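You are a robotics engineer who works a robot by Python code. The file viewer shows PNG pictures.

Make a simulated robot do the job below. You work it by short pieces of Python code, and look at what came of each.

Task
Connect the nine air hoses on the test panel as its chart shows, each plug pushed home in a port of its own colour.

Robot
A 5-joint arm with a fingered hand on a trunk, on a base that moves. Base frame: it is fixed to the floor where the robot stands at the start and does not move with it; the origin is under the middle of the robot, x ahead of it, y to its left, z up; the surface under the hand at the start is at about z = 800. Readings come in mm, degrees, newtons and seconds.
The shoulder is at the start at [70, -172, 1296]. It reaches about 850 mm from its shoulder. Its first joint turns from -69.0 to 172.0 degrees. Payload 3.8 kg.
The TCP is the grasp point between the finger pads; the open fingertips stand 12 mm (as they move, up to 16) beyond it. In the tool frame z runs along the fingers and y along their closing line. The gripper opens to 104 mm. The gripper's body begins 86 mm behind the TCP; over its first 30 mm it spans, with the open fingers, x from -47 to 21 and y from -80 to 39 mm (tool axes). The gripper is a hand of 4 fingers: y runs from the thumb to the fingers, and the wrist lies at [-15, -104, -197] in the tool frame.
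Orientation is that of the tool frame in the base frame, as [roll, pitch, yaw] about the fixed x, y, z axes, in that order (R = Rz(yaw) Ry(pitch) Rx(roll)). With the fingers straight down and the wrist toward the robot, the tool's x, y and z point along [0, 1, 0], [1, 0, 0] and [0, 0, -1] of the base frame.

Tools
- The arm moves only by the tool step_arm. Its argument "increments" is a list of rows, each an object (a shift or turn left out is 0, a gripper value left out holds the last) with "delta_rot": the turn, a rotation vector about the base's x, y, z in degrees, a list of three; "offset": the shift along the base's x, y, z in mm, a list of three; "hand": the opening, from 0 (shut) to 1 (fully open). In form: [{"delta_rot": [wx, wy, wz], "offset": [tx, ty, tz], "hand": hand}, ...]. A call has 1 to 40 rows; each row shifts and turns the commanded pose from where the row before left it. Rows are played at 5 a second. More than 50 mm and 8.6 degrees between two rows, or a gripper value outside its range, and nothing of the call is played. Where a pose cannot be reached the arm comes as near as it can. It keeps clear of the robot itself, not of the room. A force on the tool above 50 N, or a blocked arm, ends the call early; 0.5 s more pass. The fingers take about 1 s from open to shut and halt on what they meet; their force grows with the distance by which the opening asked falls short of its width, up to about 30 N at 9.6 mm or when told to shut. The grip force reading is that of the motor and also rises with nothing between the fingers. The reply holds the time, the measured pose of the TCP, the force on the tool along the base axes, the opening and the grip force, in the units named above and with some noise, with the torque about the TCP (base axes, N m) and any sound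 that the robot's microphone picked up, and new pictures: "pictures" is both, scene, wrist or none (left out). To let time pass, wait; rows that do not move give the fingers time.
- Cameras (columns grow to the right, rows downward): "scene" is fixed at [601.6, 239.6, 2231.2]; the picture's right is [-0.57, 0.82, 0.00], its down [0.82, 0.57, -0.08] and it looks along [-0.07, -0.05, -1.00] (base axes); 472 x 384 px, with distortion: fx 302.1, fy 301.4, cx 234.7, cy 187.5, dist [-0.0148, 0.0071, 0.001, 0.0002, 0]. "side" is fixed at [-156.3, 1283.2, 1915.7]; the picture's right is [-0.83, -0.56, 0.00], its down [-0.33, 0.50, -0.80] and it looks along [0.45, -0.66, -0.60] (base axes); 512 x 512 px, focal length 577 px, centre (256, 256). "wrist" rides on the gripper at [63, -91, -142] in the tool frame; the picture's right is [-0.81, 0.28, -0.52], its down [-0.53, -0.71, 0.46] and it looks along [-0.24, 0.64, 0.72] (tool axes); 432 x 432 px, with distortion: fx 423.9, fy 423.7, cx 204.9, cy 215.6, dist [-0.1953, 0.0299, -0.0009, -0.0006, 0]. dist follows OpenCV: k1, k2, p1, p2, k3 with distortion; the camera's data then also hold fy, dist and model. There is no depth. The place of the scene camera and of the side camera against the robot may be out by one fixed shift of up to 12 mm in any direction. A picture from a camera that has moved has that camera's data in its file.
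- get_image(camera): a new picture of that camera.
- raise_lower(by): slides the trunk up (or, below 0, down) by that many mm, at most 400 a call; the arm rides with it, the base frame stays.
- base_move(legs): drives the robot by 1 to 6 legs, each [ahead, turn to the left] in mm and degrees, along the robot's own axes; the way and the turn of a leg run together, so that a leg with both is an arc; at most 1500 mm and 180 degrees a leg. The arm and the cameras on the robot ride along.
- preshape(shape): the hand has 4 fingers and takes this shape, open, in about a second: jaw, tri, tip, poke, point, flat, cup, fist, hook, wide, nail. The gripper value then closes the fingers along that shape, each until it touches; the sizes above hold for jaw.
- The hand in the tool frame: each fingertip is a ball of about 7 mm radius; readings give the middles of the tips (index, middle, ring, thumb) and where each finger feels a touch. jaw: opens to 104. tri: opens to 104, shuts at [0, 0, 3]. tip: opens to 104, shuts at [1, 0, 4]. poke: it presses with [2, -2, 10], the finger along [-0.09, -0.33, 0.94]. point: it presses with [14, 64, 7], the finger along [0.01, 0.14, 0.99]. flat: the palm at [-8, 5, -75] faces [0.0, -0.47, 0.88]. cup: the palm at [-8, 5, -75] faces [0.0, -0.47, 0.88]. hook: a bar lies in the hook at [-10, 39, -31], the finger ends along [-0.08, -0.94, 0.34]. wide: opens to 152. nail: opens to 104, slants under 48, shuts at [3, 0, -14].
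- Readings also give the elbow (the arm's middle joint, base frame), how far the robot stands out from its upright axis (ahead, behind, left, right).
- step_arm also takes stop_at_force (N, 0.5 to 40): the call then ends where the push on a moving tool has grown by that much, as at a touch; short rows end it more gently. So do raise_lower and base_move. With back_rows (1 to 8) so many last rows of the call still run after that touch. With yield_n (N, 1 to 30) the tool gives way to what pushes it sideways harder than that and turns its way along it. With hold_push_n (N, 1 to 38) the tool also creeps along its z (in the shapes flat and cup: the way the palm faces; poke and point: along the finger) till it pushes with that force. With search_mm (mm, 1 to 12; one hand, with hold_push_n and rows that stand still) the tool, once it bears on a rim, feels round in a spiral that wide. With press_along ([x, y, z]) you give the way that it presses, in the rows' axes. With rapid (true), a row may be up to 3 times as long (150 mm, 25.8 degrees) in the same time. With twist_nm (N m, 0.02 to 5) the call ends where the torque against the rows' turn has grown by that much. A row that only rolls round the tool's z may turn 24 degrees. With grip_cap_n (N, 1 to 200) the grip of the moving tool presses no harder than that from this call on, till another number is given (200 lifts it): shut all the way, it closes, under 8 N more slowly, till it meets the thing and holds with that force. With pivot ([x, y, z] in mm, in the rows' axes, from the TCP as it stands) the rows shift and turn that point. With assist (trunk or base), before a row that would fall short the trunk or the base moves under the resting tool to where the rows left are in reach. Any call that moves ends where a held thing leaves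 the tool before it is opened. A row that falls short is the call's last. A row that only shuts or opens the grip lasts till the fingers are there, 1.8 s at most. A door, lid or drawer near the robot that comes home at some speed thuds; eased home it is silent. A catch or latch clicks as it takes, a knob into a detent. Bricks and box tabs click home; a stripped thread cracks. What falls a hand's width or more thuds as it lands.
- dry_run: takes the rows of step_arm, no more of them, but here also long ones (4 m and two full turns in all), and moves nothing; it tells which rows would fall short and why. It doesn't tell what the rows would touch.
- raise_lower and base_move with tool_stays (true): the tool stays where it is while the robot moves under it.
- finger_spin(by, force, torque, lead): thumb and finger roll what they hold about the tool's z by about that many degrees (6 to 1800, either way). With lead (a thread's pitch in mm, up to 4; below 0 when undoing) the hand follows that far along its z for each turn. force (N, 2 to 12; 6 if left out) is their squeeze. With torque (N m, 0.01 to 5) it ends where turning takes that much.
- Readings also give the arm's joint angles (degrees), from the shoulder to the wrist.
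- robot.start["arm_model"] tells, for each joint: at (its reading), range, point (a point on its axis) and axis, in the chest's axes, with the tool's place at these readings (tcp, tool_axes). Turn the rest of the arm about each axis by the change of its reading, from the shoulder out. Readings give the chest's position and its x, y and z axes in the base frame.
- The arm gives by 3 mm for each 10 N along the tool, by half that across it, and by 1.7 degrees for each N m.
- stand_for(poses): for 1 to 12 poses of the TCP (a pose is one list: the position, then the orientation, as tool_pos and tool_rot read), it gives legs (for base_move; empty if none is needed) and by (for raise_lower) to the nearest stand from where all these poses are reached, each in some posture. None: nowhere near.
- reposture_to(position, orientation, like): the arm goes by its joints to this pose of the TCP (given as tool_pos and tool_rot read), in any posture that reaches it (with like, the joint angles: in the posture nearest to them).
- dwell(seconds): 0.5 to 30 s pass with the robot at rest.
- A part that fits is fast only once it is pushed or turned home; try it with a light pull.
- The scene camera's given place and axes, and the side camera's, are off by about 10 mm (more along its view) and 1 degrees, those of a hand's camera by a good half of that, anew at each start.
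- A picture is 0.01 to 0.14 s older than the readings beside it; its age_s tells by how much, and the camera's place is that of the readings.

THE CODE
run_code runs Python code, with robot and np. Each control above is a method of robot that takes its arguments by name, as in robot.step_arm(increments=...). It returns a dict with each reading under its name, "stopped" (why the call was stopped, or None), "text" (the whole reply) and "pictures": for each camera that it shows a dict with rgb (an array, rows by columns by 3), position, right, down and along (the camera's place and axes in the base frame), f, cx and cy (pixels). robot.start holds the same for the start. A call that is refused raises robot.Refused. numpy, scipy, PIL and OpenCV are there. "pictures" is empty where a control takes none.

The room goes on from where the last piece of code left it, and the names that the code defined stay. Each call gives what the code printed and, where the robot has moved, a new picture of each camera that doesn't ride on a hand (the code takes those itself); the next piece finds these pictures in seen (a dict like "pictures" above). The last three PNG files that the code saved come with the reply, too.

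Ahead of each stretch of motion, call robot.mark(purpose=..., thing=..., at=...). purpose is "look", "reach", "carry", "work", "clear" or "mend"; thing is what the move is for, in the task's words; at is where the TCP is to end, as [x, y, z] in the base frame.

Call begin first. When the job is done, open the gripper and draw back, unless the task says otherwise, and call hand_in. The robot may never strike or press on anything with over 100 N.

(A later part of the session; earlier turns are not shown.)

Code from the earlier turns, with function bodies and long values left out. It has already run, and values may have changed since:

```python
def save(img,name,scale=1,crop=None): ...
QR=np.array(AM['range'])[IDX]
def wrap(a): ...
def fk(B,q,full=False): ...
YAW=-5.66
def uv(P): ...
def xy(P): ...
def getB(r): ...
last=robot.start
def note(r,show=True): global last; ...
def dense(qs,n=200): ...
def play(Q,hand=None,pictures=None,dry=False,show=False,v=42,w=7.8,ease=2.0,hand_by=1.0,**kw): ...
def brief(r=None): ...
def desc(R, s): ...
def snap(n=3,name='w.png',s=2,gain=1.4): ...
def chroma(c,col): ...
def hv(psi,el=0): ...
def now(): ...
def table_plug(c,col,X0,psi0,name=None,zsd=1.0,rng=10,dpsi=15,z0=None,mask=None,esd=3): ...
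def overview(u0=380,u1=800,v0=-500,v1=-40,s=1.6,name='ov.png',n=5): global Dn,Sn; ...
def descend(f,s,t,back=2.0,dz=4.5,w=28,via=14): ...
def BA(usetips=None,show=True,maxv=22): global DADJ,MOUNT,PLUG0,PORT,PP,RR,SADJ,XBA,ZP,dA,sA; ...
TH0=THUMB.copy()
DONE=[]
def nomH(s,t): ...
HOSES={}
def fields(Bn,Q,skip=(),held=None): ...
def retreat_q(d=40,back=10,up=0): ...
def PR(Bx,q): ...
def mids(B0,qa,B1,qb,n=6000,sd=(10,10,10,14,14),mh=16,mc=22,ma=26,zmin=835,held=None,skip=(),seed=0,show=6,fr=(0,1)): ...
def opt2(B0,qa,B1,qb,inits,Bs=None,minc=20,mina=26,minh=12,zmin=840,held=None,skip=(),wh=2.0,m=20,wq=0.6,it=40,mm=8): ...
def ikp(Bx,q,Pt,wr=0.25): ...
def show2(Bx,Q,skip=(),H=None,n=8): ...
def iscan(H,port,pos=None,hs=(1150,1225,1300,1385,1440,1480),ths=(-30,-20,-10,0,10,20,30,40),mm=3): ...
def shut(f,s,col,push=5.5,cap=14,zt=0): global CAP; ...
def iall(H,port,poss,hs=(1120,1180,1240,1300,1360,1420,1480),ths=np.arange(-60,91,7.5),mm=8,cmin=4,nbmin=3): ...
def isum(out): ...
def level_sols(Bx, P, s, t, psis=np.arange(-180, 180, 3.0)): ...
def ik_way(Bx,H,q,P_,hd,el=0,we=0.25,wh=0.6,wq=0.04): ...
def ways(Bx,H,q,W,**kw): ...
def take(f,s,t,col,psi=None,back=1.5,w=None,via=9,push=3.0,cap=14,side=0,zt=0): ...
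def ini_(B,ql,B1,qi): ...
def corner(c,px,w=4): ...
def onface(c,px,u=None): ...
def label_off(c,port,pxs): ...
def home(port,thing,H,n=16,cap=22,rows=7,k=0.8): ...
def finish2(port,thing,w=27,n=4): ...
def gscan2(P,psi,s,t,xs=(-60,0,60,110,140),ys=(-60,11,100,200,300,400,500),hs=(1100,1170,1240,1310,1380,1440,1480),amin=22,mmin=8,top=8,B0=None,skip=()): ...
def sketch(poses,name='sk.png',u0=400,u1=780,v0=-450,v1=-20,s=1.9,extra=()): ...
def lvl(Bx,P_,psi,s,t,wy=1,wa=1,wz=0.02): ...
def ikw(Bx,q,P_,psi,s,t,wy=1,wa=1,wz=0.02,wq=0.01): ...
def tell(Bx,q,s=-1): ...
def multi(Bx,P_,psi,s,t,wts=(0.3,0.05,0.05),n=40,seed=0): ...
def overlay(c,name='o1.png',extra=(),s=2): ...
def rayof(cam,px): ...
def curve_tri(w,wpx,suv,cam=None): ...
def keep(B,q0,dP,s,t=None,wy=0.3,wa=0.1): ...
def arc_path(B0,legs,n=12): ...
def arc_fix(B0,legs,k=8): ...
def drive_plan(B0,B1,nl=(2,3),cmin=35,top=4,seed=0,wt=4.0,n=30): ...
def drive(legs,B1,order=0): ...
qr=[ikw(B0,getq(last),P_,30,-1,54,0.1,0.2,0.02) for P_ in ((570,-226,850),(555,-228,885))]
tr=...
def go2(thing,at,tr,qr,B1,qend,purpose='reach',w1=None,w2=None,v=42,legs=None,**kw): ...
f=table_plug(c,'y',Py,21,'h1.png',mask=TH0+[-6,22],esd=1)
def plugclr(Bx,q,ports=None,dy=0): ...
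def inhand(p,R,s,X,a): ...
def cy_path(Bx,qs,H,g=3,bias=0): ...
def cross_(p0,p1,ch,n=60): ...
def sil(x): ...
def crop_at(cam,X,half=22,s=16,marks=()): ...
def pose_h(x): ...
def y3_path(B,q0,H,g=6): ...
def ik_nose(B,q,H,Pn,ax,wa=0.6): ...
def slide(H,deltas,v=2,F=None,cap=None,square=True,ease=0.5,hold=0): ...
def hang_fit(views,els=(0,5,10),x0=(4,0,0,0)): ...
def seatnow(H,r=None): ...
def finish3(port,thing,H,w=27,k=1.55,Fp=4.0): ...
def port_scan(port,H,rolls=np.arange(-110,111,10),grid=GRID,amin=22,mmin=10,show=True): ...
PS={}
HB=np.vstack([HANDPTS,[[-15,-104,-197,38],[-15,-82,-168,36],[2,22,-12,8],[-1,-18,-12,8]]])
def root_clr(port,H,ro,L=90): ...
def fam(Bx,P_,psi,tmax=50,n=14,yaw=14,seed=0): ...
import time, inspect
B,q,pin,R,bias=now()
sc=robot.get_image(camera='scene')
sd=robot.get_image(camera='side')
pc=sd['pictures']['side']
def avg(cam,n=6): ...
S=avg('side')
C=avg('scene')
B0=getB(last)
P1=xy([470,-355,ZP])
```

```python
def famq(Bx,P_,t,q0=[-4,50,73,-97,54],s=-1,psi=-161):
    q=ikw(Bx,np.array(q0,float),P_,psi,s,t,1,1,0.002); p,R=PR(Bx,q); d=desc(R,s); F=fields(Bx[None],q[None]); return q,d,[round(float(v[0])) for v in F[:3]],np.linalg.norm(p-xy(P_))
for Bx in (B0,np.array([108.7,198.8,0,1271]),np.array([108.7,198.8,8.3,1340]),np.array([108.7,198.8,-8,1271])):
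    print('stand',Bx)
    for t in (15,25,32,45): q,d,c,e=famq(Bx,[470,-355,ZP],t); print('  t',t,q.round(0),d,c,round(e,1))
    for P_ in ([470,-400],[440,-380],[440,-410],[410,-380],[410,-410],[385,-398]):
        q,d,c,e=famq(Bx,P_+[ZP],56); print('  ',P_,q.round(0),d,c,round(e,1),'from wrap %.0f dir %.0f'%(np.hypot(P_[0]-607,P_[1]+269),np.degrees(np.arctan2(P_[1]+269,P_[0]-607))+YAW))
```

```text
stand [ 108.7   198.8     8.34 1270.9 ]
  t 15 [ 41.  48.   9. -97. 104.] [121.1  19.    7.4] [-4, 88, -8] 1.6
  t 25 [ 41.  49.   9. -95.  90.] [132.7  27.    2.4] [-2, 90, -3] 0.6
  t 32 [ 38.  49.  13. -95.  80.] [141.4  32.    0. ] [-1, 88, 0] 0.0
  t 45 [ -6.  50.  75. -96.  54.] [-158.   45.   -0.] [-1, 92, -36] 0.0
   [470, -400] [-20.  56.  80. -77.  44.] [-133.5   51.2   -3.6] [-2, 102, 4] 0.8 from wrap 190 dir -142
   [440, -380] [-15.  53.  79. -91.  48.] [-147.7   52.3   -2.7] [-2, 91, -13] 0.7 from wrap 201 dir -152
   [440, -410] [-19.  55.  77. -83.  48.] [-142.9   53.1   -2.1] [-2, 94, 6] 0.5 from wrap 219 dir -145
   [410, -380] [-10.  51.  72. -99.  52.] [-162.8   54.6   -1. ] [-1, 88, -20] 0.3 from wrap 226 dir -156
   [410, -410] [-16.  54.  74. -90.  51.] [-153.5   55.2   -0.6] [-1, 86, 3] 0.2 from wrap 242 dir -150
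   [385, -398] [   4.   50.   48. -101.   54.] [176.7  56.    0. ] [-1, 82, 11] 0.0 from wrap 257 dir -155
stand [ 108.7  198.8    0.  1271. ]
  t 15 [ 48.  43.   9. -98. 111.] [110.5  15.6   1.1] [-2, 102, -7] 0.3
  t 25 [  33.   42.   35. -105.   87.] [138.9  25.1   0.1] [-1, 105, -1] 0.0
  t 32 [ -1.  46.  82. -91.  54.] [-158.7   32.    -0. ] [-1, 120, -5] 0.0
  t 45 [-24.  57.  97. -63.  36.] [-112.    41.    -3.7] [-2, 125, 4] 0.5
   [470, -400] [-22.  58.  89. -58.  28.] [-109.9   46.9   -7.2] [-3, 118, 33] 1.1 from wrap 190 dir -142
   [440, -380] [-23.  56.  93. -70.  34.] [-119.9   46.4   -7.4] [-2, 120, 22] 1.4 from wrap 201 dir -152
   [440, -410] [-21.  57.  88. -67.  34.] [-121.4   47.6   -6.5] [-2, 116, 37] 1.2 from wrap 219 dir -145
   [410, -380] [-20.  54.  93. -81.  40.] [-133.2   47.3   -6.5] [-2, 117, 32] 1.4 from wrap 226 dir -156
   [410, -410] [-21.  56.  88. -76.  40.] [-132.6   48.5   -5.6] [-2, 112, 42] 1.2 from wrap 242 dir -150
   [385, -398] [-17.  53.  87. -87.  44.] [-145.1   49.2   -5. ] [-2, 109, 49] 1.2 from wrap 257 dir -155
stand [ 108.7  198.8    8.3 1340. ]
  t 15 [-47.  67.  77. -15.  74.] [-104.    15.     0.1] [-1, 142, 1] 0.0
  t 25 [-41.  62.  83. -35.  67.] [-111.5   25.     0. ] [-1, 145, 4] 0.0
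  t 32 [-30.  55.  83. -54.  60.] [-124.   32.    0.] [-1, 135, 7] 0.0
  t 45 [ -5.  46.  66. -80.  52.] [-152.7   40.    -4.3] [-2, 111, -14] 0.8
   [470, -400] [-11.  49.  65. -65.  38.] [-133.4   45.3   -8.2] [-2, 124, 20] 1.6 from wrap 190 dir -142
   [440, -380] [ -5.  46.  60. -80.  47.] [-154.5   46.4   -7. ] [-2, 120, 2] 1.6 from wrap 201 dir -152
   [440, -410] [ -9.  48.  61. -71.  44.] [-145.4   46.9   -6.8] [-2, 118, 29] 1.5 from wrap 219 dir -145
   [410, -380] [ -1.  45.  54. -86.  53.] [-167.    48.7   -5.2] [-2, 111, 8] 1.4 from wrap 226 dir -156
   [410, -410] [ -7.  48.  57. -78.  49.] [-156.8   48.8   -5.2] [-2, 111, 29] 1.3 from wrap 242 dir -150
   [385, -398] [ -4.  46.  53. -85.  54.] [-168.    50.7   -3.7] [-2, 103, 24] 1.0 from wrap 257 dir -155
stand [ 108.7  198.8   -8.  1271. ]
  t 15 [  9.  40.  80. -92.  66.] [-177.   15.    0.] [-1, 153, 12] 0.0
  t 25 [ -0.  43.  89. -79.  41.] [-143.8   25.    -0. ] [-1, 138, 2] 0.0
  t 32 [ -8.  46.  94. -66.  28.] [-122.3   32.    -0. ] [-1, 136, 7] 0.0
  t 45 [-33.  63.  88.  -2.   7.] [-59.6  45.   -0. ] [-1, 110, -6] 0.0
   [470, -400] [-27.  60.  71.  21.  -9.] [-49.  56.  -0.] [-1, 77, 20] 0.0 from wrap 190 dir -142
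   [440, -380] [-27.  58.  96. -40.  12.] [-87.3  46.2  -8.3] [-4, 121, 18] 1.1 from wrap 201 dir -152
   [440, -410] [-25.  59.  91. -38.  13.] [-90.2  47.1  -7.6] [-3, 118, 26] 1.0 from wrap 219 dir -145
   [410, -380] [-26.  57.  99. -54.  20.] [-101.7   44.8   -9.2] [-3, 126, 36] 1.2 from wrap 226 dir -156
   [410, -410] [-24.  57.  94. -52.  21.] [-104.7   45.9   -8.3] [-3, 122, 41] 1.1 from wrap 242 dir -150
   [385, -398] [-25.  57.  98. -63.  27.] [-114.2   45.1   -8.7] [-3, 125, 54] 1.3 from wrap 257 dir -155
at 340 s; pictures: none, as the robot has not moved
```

```python
def tat(Bx,P_,psi,q0=[-4,50,73,-97,54],s=-1):
    q=ikw(Bx,np.array(q0,float),P_,psi,s,45,1,0.003,1); p,R=PR(Bx,q); d=desc(R,s); F=fields(Bx[None],q[None]); return q,d,[round(float(v[0])) for v in F[:3]],np.linalg.norm(p-xy(P_))
for Bx in ([108.7,198.8,8.3,1271],[108.7,198.8,8.3,1300],[108.7,198.8,14,1340],[108.7,198.8,20,1380],[108.7,198.8,30,1440],[108.7,198.8,-3,1170],[0,198.8,14,1271],[108.7,300,8,1271],[108.7,60,5,1271]):
    Bx=np.array(Bx,float); print('stand',Bx)
    for P_,ps in (([470,-355],-161),([470,-355],-150),([470,-355],-172),([385,-398],-159),([400,-420],-150),([380,-370],-165)):
        q,d,c,e=tat(Bx,P_+[ZP],ps); print('  ',P_,q.round(0),d,c,round(e,1))
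```

```text
stand [ 108.7  198.8    8.3 1271. ]
   [470, -355] [ -4.  49.  73. -97.  54.] [-161.    44.7    0. ] [-1, 96, -37] 0.0
   [470, -355] [-11.  52.  81. -92.  53.] [-150.    45.3   -0. ] [-1, 83, -23] 0.0
   [470, -355] [   4.   48.   64. -100.   57.] [-172.    43.8    0. ] [-1, 112, -25] 0.0
   [385, -398] [-17.  53.  74. -97.  54.] [-159.    57.4   -0. ] [-1, 78, 0] 0.0
   [400, -420] [-21.  55.  76. -88.  53.] [-150.   56.   -0.] [-1, 82, 18] 0.0
   [380, -370] [ -14.   50.   75. -104.   55.] [-165.    57.4   -0. ] [-1, 78, -18] 0.0
stand [ 108.7  198.8    8.3 1300. ]
   [470, -355] [ -4.  48.  70. -91.  57.] [-161.    41.2   -0. ] [-1, 103, -26] 0.0
   [470, -355] [-12.  50.  78. -86.  55.] [-150.    41.4   -0. ] [-1, 93, -11] 0.0
   [470, -355] [  4.  46.  60. -95.  60.] [-172.    40.6    0. ] [-1, 117, -21] 0.0
   [385, -398] [-16.  51.  71. -91.  57.] [-159.   53.   -0.] [-1, 90, 13] 0.0
   [400, -420] [-20.  53.  72. -82.  56.] [-150.    51.4   -0. ] [-1, 95, 32] 0.0
   [380, -370] [-13.  48.  72. -98.  58.] [-165.    53.3   -0. ] [-1, 89, -5] 0.0
stand [ 108.7  198.8   14.  1340. ]
   [470, -355] [ -5.  46.  58. -84.  60.] [-161.    44.1    0. ] [-1, 97, -36] 0.0
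   [470, -355] [-14.  48.  68. -79.  60.] [-150.    43.3   -0. ] [-1, 88, -17] 0.0
   [470, -355] [  4.  45.  45. -86.  62.] [-172.    43.7    0. ] [-1, 112, -25] 0.0
   [385, -398] [-17.  48.  59. -83.  60.] [-159.    54.3   -0. ] [-1, 87, 9] 0.0
   [400, -420] [-22.  50.  61. -74.  60.] [-150.    51.5   -0. ] [-1, 94, 32] 0.0
   [380, -370] [-14.  46.  59. -91.  61.] [-165.    55.5   -0. ] [-1, 83, -12] 0.0
stand [ 108.7  198.8   20.  1380. ]
   [470, -355] [ -4.  45.  41. -74.  63.] [-161.    45.4    0. ] [-1, 95, -39] 0.0
   [470, -355] [-15.  46.  55. -71.  64.] [-150.    44.2   -0. ] [-1, 86, -20] 0.0
   [470, -355] [  8.  44.  24. -71.  64.] [-172.    43.3    0. ] [-1, 113, -24] 0.0
   [385, -398] [-15.  45.  43. -72.  64.] [-159.   54.    0.] [-1, 87, 10] 0.0
   [400, -420] [-21.  47.  47. -63.  65.] [-150.    50.3   -0. ] [-1, 97, 36] 0.0
   [380, -370] [-12.  43.  42. -80.  64.] [-165.    56.1    0. ] [-1, 82, -14] 0.0
stand [ 108.7  198.8   30.  1440. ]
   [470, -355] [ -1.  42.   9. -42.  75.] [-159.1   36.1    3.2] [-2, 101, -13] 0.7
   [470, -355] [ -9.  41.  22. -47.  70.] [-150.    40.9    0. ] [-1, 95, -9] 0.0
   [470, -355] [ -1.  41.   9. -45.  86.] [-168.2   30.2    8.4] [-3, 99, -12] 1.5
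   [385, -398] [-11.  40.   9. -39.  76.] [-156.9   42.4    2.5] [-2, 111, 49] 0.6
   [400, -420] [-15.  41.   9. -26.  76.] [-148.9   36.6    1.8] [-2, 125, 68] 0.6
   [380, -370] [ -7.  39.   9. -48.  75.] [-162.5   46.5    2.5] [-2, 99, 20] 0.5
stand [ 108.7  198.8   -3.  1170. ]
   [470, -355] [   7.   50.   92. -108.   45.] [-160.7   35.2    0.2] [-2, 101, -7] 0.2
   [470, -355] [   2.   51.   97. -103.   39.] [-150.    38.5    0. ] [-1, 101, -11] 0.0
   [470, -355] [   6.   50.   92. -108.   54.] [-166.7   30.1    4.5] [-5, 102, -5] 3.6
   [385, -398] [  -8.   57.   95. -108.   44.] [-157.2   51.5    0.9] [-2, 92, 19] 0.8
   [400, -420] [  -9.   59.   93. -100.   39.] [-150.    52.8    0. ] [-1, 91, 28] 0.0
   [380, -370] [ -16.   59.  105. -108.   54.] [-153.7   47.2    6.3] [-7, 87, 39] 4.3
stand [   0.   198.8   14.  1271. ]
   [470, -355] [ 11.  49.  54. -86.  53.] [-161.    36.5    0. ] [-1, 112, -10] 0.0
   [470, -355] [  4.  50.  62. -83.  49.] [-150.    39.3    0. ] [-1, 99, -10] 0.0
   [470, -355] [ 18.  49.  45. -88.  58.] [-172.    33.1    0. ] [-1, 128, -4] 0.0
   [385, -398] [ -2.  52.  58. -89.  50.] [-159.    50.8    0. ] [-1, 96, 20] 0.0
   [400, -420] [ -5.  54.  59. -81.  47.] [-150.    50.4    0. ] [-1, 97, 35] 0.0
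   [380, -370] [  0.  50.  59. -97.  53.] [-165.    50.5    0. ] [-1, 97, 4] 0.0
stand [ 108.7  300.     8.  1271. ]
   [470, -355] [  7.  53.  47. -76.  46.] [-161.    42.8    0. ] [-1, 97, -31] 0.0
   [470, -355] [ -2.  54.  57. -73.  44.] [-150.    46.3    0. ] [-1, 80, -26] 0.0
   [470, -355] [ 16.  52.  36. -76.  50.] [-172.    38.1    0. ] [-1, 112, -16] 0.0
   [385, -398] [ -6.  55.  48. -74.  46.] [-159.    54.5    0. ] [-1, 86, 8] 0.0
   [400, -420] [ -9.  57.  48. -65.  44.] [-150.    53.5    0. ] [-1, 89, 26] 0.0
   [380, -370] [ -4.  54.  50. -83.  48.] [-165.    55.2    0. ] [-1, 84, -11] 0.0
stand [ 108.7   60.     5.  1271. ]
   [470, -355] [ -12.   42.  105. -108.   71.] [-161.    26.2   -0. ] [-1, 128, 4] 0.0
   [470, -355] [ -17.   44.  110. -101.   67.] [-150.    25.8   -0. ] [-1, 114, -12] 0.0
   [470, -355] [ -14.   43.  107. -108.   87.] [-172.1   16.7    5. ] [-4, 124, 13] 1.3
   [385, -398] [ -26.   48.  109. -108.   72.] [-157.1   38.2    1.8] [-3, 94, 54] 0.7
   [400, -420] [ -26.   50.  106. -102.   65.] [-150.   41.   -0.] [-1, 86, 62] 0.0
   [380, -370] [ -30.   48.  116. -108.   86.] [-162.2   28.     5.3] [-4, 93, 50] 1.5
at 340 s; pictures: none, as the robot has not moved
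```

```python
qg,dg,cg,e=tat(B0,[471,-354,ZP+1],-153); print(qg.round(0),dg,cg)
Rg=PR(B0,qg)[1]
qp=ikw(B0,qg,np.array([471,-354,ZP])-uv(hv(-153))*16+[0,0,30],-153,-1,45,1,0.01,0.5); print('pre',tell(B0,qp))
qr=retreat_q(42,10,6); print([tell(B0,x,1) for x in qr])
ms=mids(B0,qr[-1],B0,qp,n=5000,mh=10,mc=22,zmin=850)
tr=opt2(B0,qr[-1],B0,qp,[[m_] for m_ in ms[:3]]+[[(qr[-1]+qp)/2]],minc=22,minh=16,zmin=850,it=80); show2(B0,tr['Q1'],n=10)
```

```text
[ -9.  51.  79. -94.  53.] [-153.    45.2   -0. ] [0, 85, -29]
pre [ 484. -345.  837.] q [ -7.  52.  82. -99.  50.] hd/t/roll [-153.    46.5    0. ] {'table_hand': 45} [29, 97, -16]
Traceback (most recent call last):
  File "code285", line 4, in <module>
    qr=retreat_q(42,10,6); print([tell(B0,x,1) for x in qr])
                                  ~~~~^^^^^^^^
  File "code204", line 7, in tell
    p,R=PR(Bx,q); return f"{uv(p).round(0)} q {q.round(0)} hd/t/roll {desc(R,s)} {clear(Bx,q,True)} {[round(float(v[0])) for v in fields(Bx[None],q[None])[:3]]}"
        ~~^^^^^^
  File "code147", line 2, in PR
    p,R=fk(Bx,q)[:2]; return p+R@PIN,R
        ~~^^^^^^
  File "code3", line 14, in fk_chest
    Ri=rodr(AX[i],np.radians(q[i]-Q0[i])); p=p+R@(PT[i]-Ri@PT[i]); R=R@Ri
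                             ~^^^
TypeError: 'NoneType' object is not subscriptable
at 340 s; pictures: none, as the robot has not moved
```

```python
B,q0,pin,R0,bias=now(); print(uv(R0[:,0]).round(2),uv(R0[:,1]).round(2),uv(R0[:,2]).round(2),last['fingertips'],last['gripper_width'])
print([x is None for x in qr])
def retreat2(d=42,back=10,up=0,side=0):
    B,q0,pin,R0,bias=now(); out=[q0]
    for f in (0.35,0.7,1): out.append(ikp(B,out[-1],pin-R0[:,2]*d*f+xy([-back*f,side*f*f,up*f*f])))
    return out[1:]
qr=retreat2(42,10,6)
for x in qr: print(tell(B0,x,1),plugclr(B0,x,['3y','3b','4b']))
print(plugclr(B0,q0,['3y','3b','4b']))
c=snap(3,gain=1.5)
```

```text
[ 0.53 -0.01  0.85] [-0.03 -1.    0.01] [ 0.85 -0.04 -0.53] [[-0.8, 21.0, 4.2], [-7.5, -5.3, -49.5], [-25.2, -7.5, -55.8], [-0.6, -22.0, 2.5]] 28.1
[False, False, True]
[ 712. -197. 1072.] q [ -1.  64. 116. -87. 146.] hd/t/roll [-8.8 58.6  2. ] {'cyl3_hand': 47, 'cap3_hand': 55} [22, 166, 7] {'3y': 8.2, 'face': 24.1}
[ 696. -196. 1082.] q [ -3.  67. 119. -91. 149.] hd/t/roll [-10.4  59.2   3.4] {} [38, 180, 14] {'3y': 21.5, 'face': 39.6}
[ 682. -196. 1092.] q [ -5.  70. 123. -95. 152.] hd/t/roll [-11.9  59.8   4.7] {} [51, 192, 26] {'face': 52.8}
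{'3y': 3.6, 'face': 8.6}
at 340 s; pictures: w.png
```

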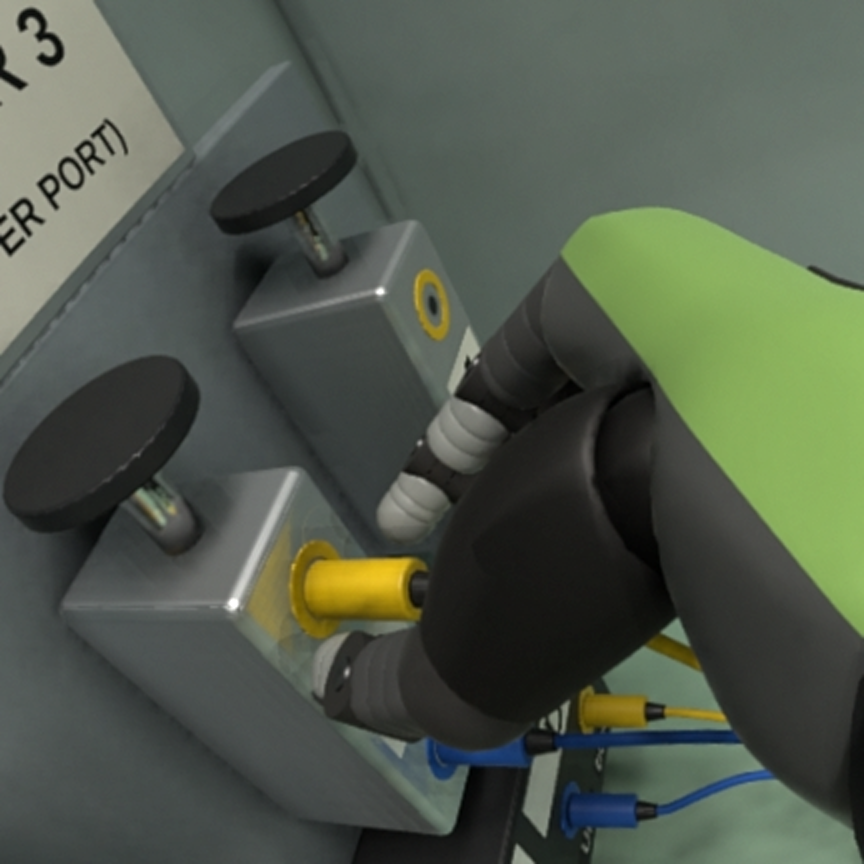

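```python
def parts(Bx,q):
    o=fk(Bx,q); p,R=o[:2]
    return dict(x=uv(R[:,0]).round(2),y=uv(R[:,1]).round(2),z=uv(R[:,2]).round(2),cam=uv(p+R@[63,-91,-142]).round(0),wrist=uv(p+R@[-15,-104,-197]).round(0))
print(parts(B0,qg)); print(parts(B0,qp))
print(len(fk(B0,qg)),[np.shape(x) for x in fk(B0,qg)])
print(HB.round(0).tolist())
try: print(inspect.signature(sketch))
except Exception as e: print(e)
```

```text
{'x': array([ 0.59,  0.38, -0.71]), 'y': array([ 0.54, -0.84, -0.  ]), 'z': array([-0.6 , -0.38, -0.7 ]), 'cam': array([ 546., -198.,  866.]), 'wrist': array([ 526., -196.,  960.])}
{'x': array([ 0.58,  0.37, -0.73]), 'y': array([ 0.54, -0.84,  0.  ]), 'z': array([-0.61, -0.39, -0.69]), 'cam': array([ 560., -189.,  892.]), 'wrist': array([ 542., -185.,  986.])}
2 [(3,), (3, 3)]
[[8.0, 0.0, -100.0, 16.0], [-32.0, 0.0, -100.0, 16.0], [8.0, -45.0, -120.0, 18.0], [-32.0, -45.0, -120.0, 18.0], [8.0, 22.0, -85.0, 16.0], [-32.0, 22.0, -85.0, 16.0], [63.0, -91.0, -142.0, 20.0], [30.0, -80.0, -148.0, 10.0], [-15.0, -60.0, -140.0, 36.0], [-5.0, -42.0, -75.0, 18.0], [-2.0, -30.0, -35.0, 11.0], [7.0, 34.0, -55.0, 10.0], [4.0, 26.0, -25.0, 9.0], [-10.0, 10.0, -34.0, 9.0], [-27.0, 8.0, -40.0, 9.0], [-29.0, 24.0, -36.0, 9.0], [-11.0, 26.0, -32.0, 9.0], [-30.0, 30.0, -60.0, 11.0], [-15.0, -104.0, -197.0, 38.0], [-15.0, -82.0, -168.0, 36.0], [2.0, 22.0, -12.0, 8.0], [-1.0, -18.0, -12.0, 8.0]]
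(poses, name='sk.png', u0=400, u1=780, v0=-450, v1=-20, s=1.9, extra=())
at 340 s; pictures: none, as the robot has not moved
```

```python
for Bx in (B0,np.array([108.7,198.8,14,1340.]),np.array([108.7,198.8,22,1380.])):
    print(Bx)
    for s_,q,ps_ in fam(Bx,[471,-354,ZP+1],-161,tmax=60,n=16,yaw=16): print('  ',s_,tell(Bx,q,s_))
```

```text
[ 108.7   198.8     8.34 1270.9 ]
   -1 [ 471. -354.  808.] q [ -4.  50.  73. -97.  54.] hd/t/roll [-161.    44.7    0.1] {'table_hand': 17} [0, 96, -38]
[ 108.7  198.8   14.  1340. ]
   -1 [ 471. -354.  808.] q [ -5.  46.  58. -84.  60.] hd/t/roll [-161.    44.1    0.1] {'table_hand': 17} [0, 97, -36]
[ 108.7  198.8   22.  1380. ]
   -1 [ 471. -354.  808.] q [ -4.  45.  38. -73.  63.] hd/t/roll [-161.    47.6    0.1] {'table_hand': 16} [0, 89, -47]
at 340 s; pictures: none, as the robot has not moved
```

```python
def trace(Bx,P_,q0,psi0,step=10,n=36,s=-1):
    for sg in (1,-1):
        q=np.array(q0,float); out=[]
        for k in range(0 if sg>0 else 1,n):
            ps=psi0+sg*k*step; qn=ikw(Bx,q,P_,ps,s,desc(PR(Bx,q)[1],s)[1],1,0.003,1); p,R=PR(Bx,qn); d=desc(R,s)
            if np.linalg.norm(p-xy(P_))>1 or abs(d[2])>3 or abs(wrap(d[0]-ps))>3: break
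            q=qn; F=fields(Bx[None],q[None]); out.append(f"{wrap(ps):.0f}: t{d[1]:.0f} h{F[2][0]:.0f} a{F[1][0]:.0f} q{q.round(0).astype(int).tolist()}")
        print('   '+'\n   '.join(out))
trace(B0,[471,-354,ZP+1],qg,-160,15,24)
```

```text
-160: t45 h-38 a95 q[-4, 50, 74, -97, 54]
   -145: t46 h-12 a80 q[-15, 53, 84, -89, 52]
   -130: t45 h8 a82 q[-27, 58, 92, -79, 55]
   -115: t41 h4 a118 q[-45, 70, 98, -62, 68]
   -175: t44 h-20 a114 q[6, 48, 61, -101, 58]
   170: t42 h2 a96 q[17, 47, 46, -103, 63]
   155: t38 h-9 a83 q[28, 47, 29, -101, 71]
   140: t31 h-1 a88 q[39, 49, 12, -95, 81]
at 340 s; pictures: none, as the robot has not moved
```

```python
qg,dg,cg,e=tat(B0,[471,-354,ZP+1],-136,q0=[-20,55,88,-85,53]); print(qg.round(0),dg,cg,parts(B0,qg))
qp=ikw(B0,qg,np.array([471,-354,ZP])-uv(hv(-136))*14+[0,0,28],-136,-1,45,1,0.01,0.5); print('pre',tell(B0,qp),parts(B0,qp))
ms=mids(B0,qr[-1],B0,qp,n=5000,mh=14,mc=22,zmin=850)
tr=opt2(B0,qr[-1],B0,qp,[[m_] for m_ in ms[:3]]+[[(qr[-1]+qp)/2]],minc=22,minh=20,zmin=850,it=80); show2(B0,tr['Q1'],n=10)
```

```text
[-22.  56.  90. -83.  53.] [-136.    45.5   -0. ] [0, 78, 10] {'x': array([ 0.45,  0.53, -0.71]), 'y': array([ 0.76, -0.65, -0.  ]), 'z': array([-0.46, -0.54, -0.7 ]), 'cam': array([ 497., -183.,  865.]), 'wrist': array([ 477., -186.,  959.])}
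pre [ 480. -343.  835.] q [-20.  57.  93. -90.  50.] hd/t/roll [-136.    47.9    0. ] {'table_hand': 42} [27, 82, 8] {'x': array([ 0.43,  0.51, -0.74]), 'y': array([ 0.76, -0.65,  0.  ]), 'z': array([-0.48, -0.57, -0.67]), 'cam': array([ 508., -170.,  886.]), 'wrist': array([ 490., -170.,  981.])}
1406 free
[-18.  65. 110. -96.  81.] [ 570. -279.  928.] [ 570. -279.  928.] 525
[-17.  70. 113. -95.  78.] [ 595. -277.  974.] [ 595. -277.  974.] 526
[-21.  69. 117. -94.  65.] [ 570. -261.  951.] [ 570. -261.  951.] 526
[-22.  67. 112. -95.  63.] [ 552. -284.  931.] [ 552. -284.  931.] 526
[-14.  65. 111. -96.  82.] [ 593. -269.  948.] [ 593. -269.  948.] 526
[-18.  66. 112. -97.  66.] [ 562. -279.  938.] [ 562. -279.  938.] 526
cost 1197
hand [ 51.  80. 108. 130. 143. 139. 100.  74.  55.  27.] min 27 arm min 82 hoses [26. 20. 22. 33. 47. 41. 34. 21. 16.  8.] min 8 margin 8
    [[682, -196, 1092], [653, -214, 1084], [627, -229, 1065], [605, -244, 1038], [585, -260, 1008], [564, -278, 972], [542, -298, 935], [520, -316, 901], [498, -333, 866], [480, -343, 835]]
at 340 s; pictures: none, as the robot has not moved
```

```python
go2('blue hose plug (cylinder 4 - valve B)',xy([471,-354,ZP]),tr,qr,B0,None,w2=30)
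c=snap(3,gain=1.6)
f=table_plug(c,'blue',xy([471,-354,ZP]),-161,'h1.png',mask=TH0+[-6,22],esd=1)
print(f.keys() if f else None, uv(f['X']),f['x'])
S=avg('side'); C=avg('scene')
save(np.clip(S['rgb']*1.6,0,255).astype(np.uint8),'sd.png',8,(270,130,390,240))
```

```text
path clr hand 4 arm 82 plugs/hoses 0 margin 8 [[727, -197, 1064], [670, -203, 1089], [594, -254, 1020], [527, -310, 912], [480, -343, 835]]
t 344.3 tcp uv [ 479.4 -343.3  835.8] B [ 108.7  198.8    8.3 1270.9] q [-21.6  57.2  94.  -89.1  51.6] F uv [-0.4 -1.   0.9] w 29.9 gf 0.0 bias [ 0.6 -1.4 -0.4] [ 0.  -0.1  0. ] stopped None
Traceback (most recent call last):
  File "code291", line 3, in <module>
    f=table_plug(c,'blue',xy([471,-354,ZP]),-161,'h1.png',mask=TH0+[-6,22],esd=1)
TypeError: unsupported operand type(s) for /: 'NoneType' and 'float'
at 344 s; pictures: scene, side, w.png
```

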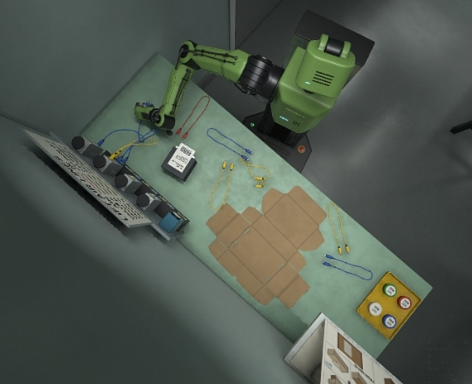

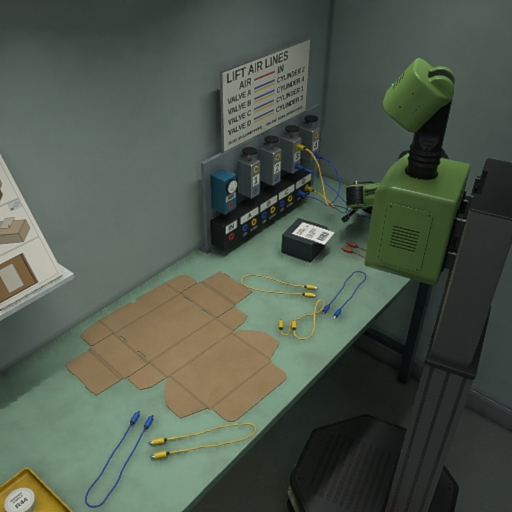

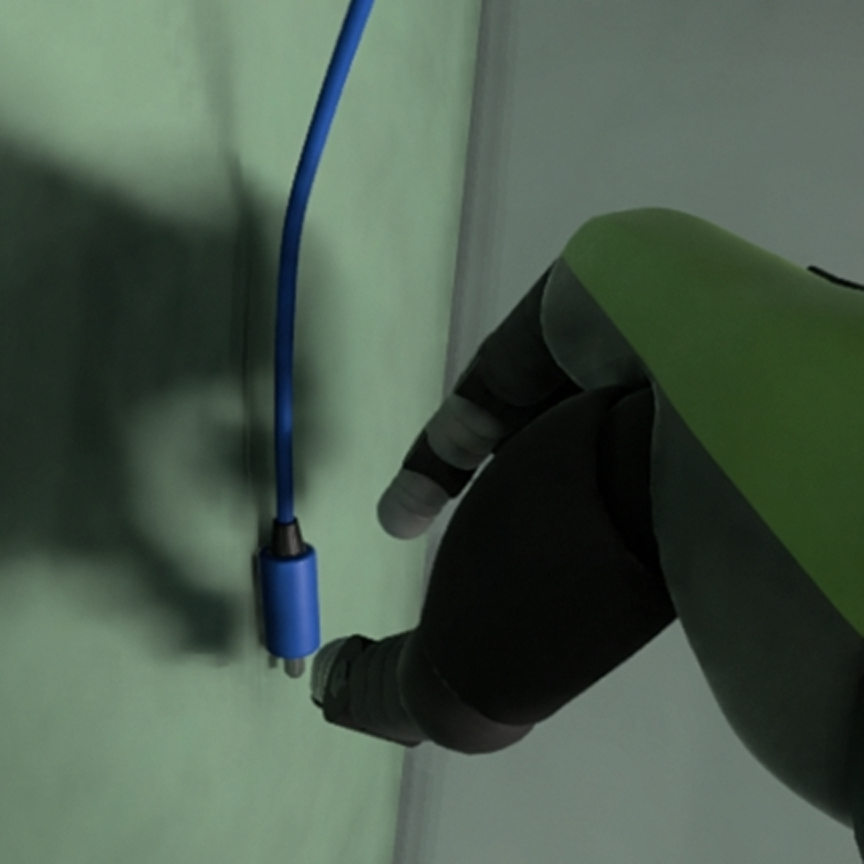

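```python
import dis
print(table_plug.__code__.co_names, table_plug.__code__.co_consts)
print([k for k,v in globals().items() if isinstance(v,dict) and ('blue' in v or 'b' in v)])
S=avg('side'); C=avg('scene')
save(np.clip(S['rgb']*1.6,0,255).astype(np.uint8),'sd.png',8,(270,130,390,240))
save(np.clip(C['rgb']*1.6,0,255).astype(np.uint8),'sc.png',8,(70,80,190,190))
```

```text
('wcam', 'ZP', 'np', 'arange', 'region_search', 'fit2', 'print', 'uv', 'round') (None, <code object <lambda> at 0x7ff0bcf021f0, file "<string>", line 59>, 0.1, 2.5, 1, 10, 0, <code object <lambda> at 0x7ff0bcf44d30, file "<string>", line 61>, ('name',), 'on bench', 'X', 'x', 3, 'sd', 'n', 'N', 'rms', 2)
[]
at 344 s; pictures: sd.png, sc.png
```

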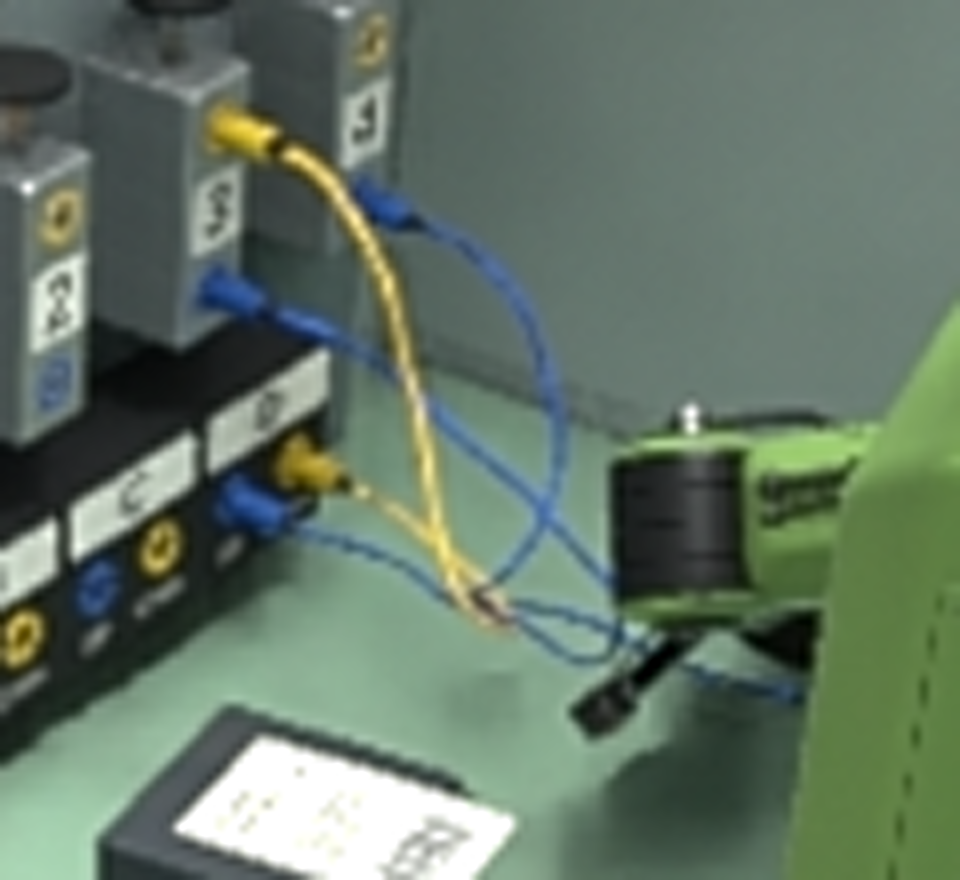

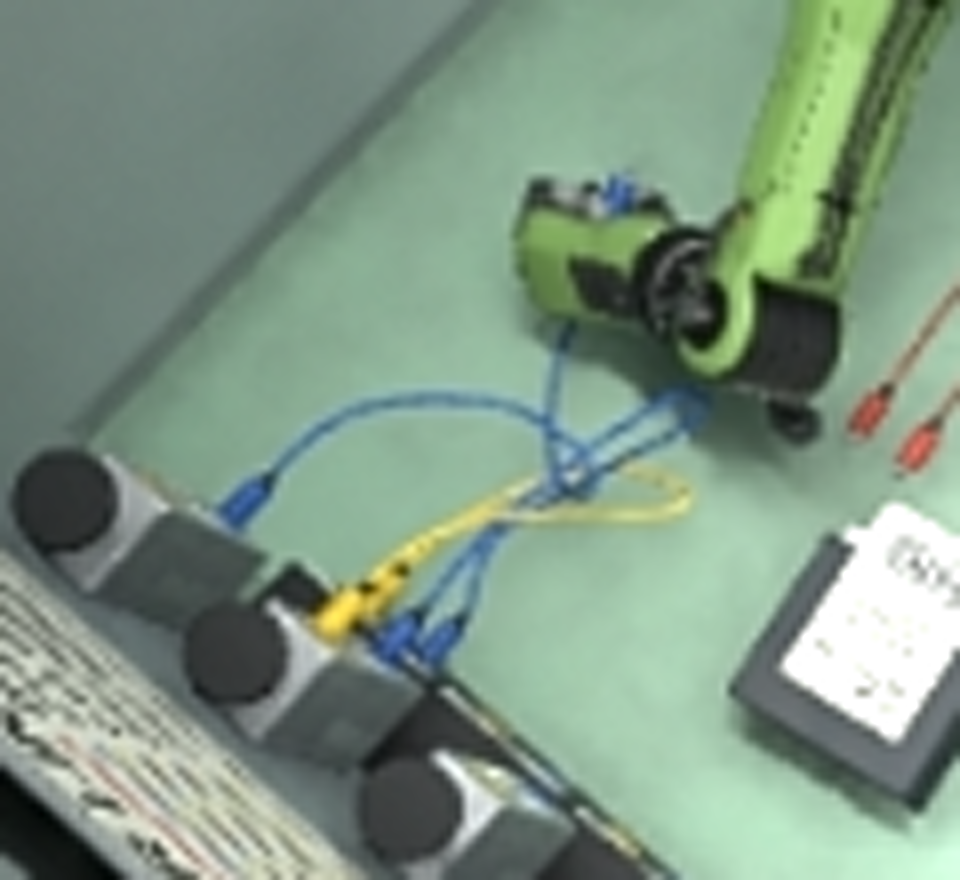

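```python
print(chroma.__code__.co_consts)
f=table_plug(c,'b',xy([471,-354,ZP]),-161,'h1.png',mask=TH0+[-6,22],esd=1)
print(f.keys() if f else None, uv(f['X']),f['x'])
```

```text
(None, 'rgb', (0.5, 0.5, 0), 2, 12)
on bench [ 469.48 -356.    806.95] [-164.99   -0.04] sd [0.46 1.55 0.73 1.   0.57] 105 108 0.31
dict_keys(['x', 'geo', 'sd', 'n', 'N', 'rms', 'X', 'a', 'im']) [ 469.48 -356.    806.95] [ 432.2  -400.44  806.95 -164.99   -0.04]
at 344 s; pictures: h1.png
```

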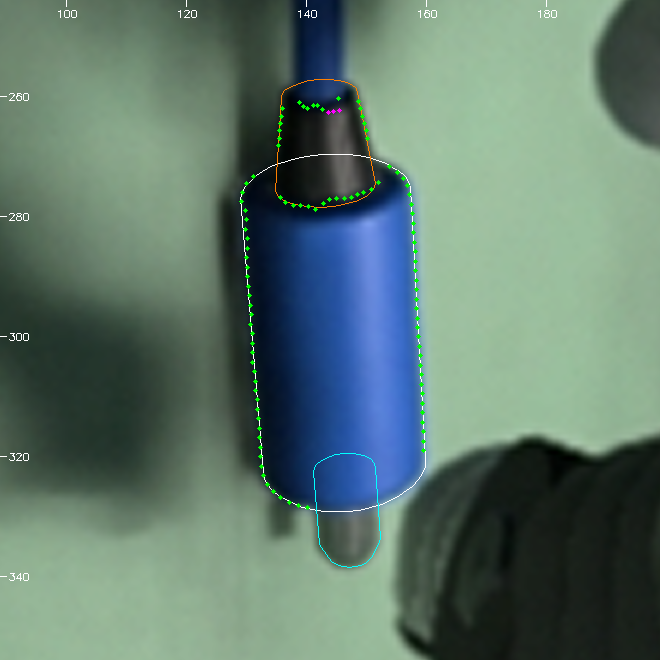

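```python
fh=dict(X=f['X'],x=np.r_[f['X'],-141,0])
Q=descend(fh,-1,45,back=0,dz=1.0,via=8)
for i in np.linspace(0,len(Q)-1,4).astype(int): print(tell(B0,Q[i]))
qd=[Q[-1]]
for fr in (0.33,0.66,1):
    P_=np.array([469.5,-356,809])+fr*np.array([-64,-60,0.]); qd.append(ikw(B0,qd[-1],P_,-141-6*fr,-1,50,1,0.003,1)); print(tell(B0,qd[-1]))
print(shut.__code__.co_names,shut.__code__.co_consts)
```

```text
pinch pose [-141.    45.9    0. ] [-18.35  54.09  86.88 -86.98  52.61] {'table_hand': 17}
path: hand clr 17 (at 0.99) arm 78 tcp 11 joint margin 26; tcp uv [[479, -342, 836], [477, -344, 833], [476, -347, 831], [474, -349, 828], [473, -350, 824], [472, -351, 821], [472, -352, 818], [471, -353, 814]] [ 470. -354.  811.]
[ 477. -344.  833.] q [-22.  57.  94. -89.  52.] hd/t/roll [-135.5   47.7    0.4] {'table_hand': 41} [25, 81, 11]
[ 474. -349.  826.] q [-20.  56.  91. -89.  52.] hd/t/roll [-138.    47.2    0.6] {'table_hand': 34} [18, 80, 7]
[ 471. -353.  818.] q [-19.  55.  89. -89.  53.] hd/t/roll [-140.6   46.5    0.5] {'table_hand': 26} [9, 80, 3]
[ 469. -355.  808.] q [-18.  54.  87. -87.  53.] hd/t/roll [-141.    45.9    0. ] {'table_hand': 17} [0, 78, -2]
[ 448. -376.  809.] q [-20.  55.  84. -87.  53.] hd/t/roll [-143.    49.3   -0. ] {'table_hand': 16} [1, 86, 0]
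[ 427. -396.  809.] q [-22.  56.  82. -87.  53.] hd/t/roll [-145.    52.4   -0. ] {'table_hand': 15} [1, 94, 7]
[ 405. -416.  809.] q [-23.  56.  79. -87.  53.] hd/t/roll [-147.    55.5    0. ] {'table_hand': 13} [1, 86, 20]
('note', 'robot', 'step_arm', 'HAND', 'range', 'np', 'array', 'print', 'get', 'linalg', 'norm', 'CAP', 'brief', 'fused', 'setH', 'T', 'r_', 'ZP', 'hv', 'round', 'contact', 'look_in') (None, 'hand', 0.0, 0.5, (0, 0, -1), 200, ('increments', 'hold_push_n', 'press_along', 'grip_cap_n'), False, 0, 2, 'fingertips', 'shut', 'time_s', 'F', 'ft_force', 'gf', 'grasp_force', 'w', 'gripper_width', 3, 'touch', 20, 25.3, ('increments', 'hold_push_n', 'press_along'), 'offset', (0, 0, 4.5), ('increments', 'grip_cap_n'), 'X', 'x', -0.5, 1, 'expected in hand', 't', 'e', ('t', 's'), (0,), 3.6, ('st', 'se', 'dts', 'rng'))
at 344 s; pictures: none, as the robot has not moved
```

```python
TH='blue hose plug (cylinder 4 - valve B)'
r=play(Q,v=18); print(r['stopped'],r['ft_force'],r.get('touch'),'z',(now()[2]+now()[4])[2])
r=note(robot.step_arm(increments=[{'hand':0.0}],grip_cap_n=6.5),False); print(r['gripper_width'],r['grasp_force'],r.get('touch'),r['fingertips'],r['ft_force'])
c=snap(2,gain=1.6)
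```

```text
None [-0.3, -0.5, 0.6] [None, None, None, [4.8, -26.1, 12.1]] z 808.3203257738893
10.7 2.0 [[3.3, 13.5, 8.5], None, None, [-1.1, -8.7, 5.8]] [[0.1, 14.8, 4.9], [-8.2, -4.1, -46.5], [-25.2, -7.5, -55.8], [-0.3, -15.8, 3.1]] [0.4, 0.3, 1.8]
at 347 s; pictures: scene, side, w.png
```

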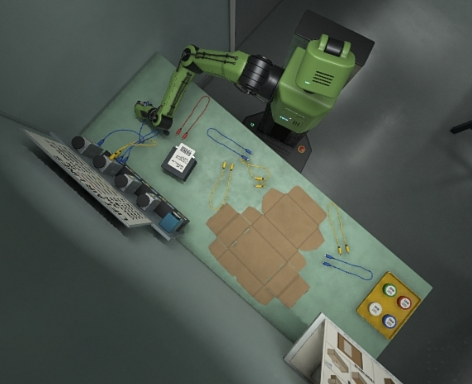

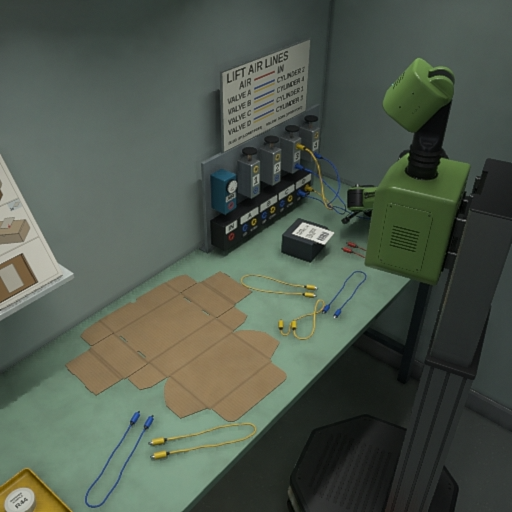

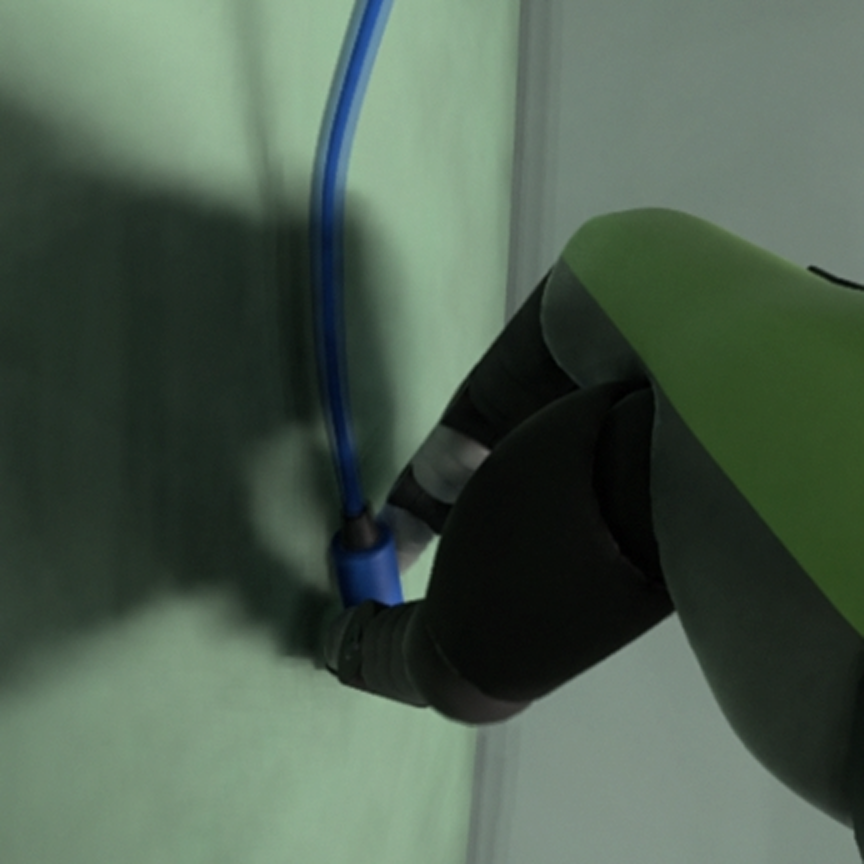

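```python
r=note(robot.step_arm(increments=[{}],grip_cap_n=6.5),False); print(r['gripper_width'],r['grasp_force'],r.get('touch'),r['fingertips'],r['ft_force'])
H=nomH(-1,46); print(seatnow(H)); c=snap(2,gain=1.6)
```

```text
9.4 3.1 [[2.2, 8.6, 6.4], None, None, [-0.3, -8.6, 5.1]] [[0.8, 10.3, 3.3], [-9.3, -2.9, -53.1], [-24.8, -5.6, -60.4], [-0.1, -14.1, 3.1]] [-0.8, -0.5, 2.3]
(2.2029827248736336, -0.48132457334536755)
at 347 s; pictures: scene, side, w.png
```

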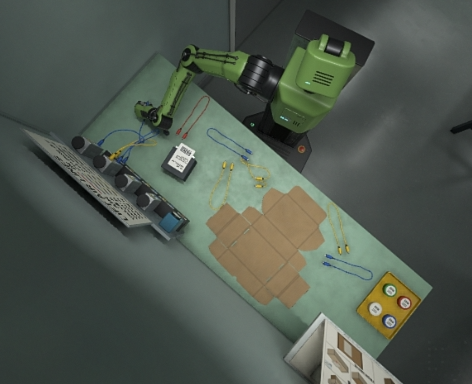

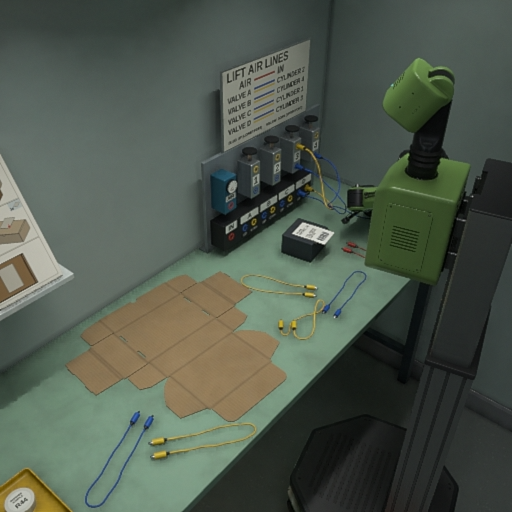

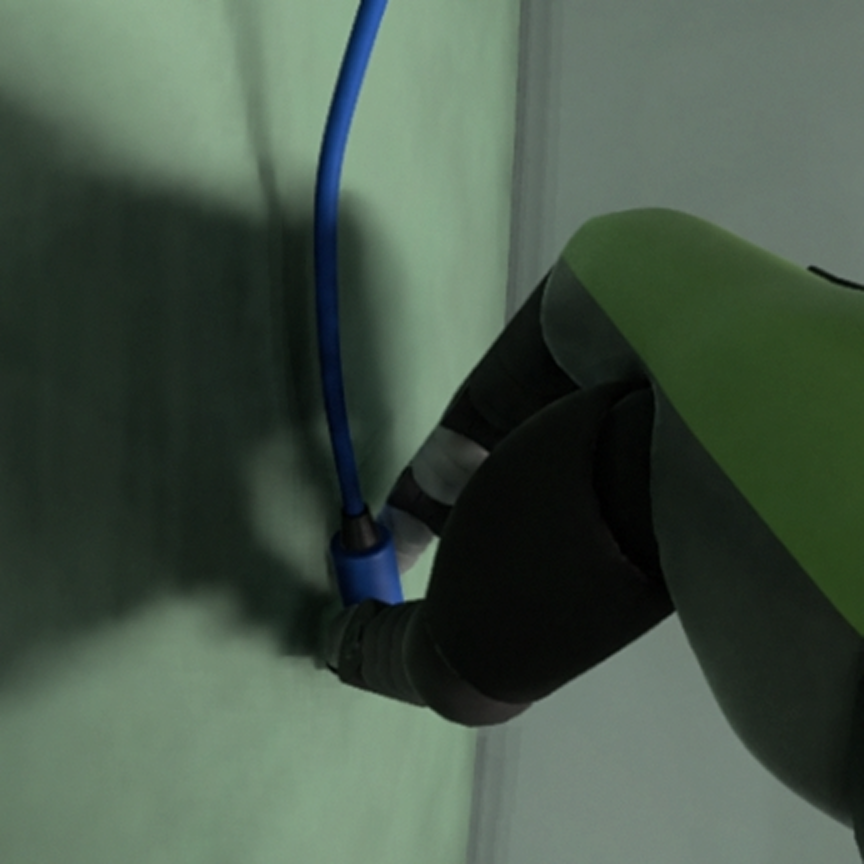

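```python
B,q0,pin,R0,bias=now(); print(uv(pin),bias)
z0=pin[2]; qd=[q0]
for fr in (0.33,0.66,1):
    P_=np.r_[uv(pin)[:2],z0+0.6]+fr*np.array([-64,-61,0.]); qd.append(ikw(B,qd[-1],P_,-141-7*fr,-1,50,1,0.003,1))
print(tell(B,qd[-1]))
robot.mark(purpose='carry',thing=TH,at=[float(x) for x in PR(B,qd[-1])[0].round(0)])
r=play(dense(qd,60),v=16,grip_cap_n=8); brief(); print(r.get('touch'),r['fingertips'],seatnow(H))
c=snap(2,gain=1.6)
S=avg('side',4); C=avg('scene',4)
save(np.clip(S['rgb']*1.6,0,255).astype(np.uint8),'sd.png',6,(270,130,390,240))
save(np.clip(C['rgb']*1.6,0,255).astype(np.uint8),'sc.png',6,(70,70,190,180))
```

```text
[ 467.78 -354.63  808.31] [ 0.92 -0.57 -0.13]
[ 404. -416.  809.] q [-22.  56.  78. -87.  53.] hd/t/roll [-148.    55.7    0. ] {'table_hand': 13} [1, 85, 18]
t 349.1 tcp uv [ 407.7 -415.5  811. ] B [ 108.7  198.8    8.3 1270.9] q [-22.   55.8  77.8 -87.5  53.1] F uv [-0.4  0.3  0.4] w 10.8 gf 4.0 bias [ 0.5 -1.3 -0.6] [-0.1 -0.   0.1] stopped None
[[2.1, 6.3, 3.5], None, None, [0.4, -7.5, 4.3]] [[0.8, 10.3, 3.3], [-9.7, -2.7, -54.1], [-24.6, -4.4, -61.2], [-0.1, -14.1, 3.1]] (1.1336666796260841, -0.48132457334536755)
at 349 s; pictures: scene, side, w.png, sd.png, sc.png
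```

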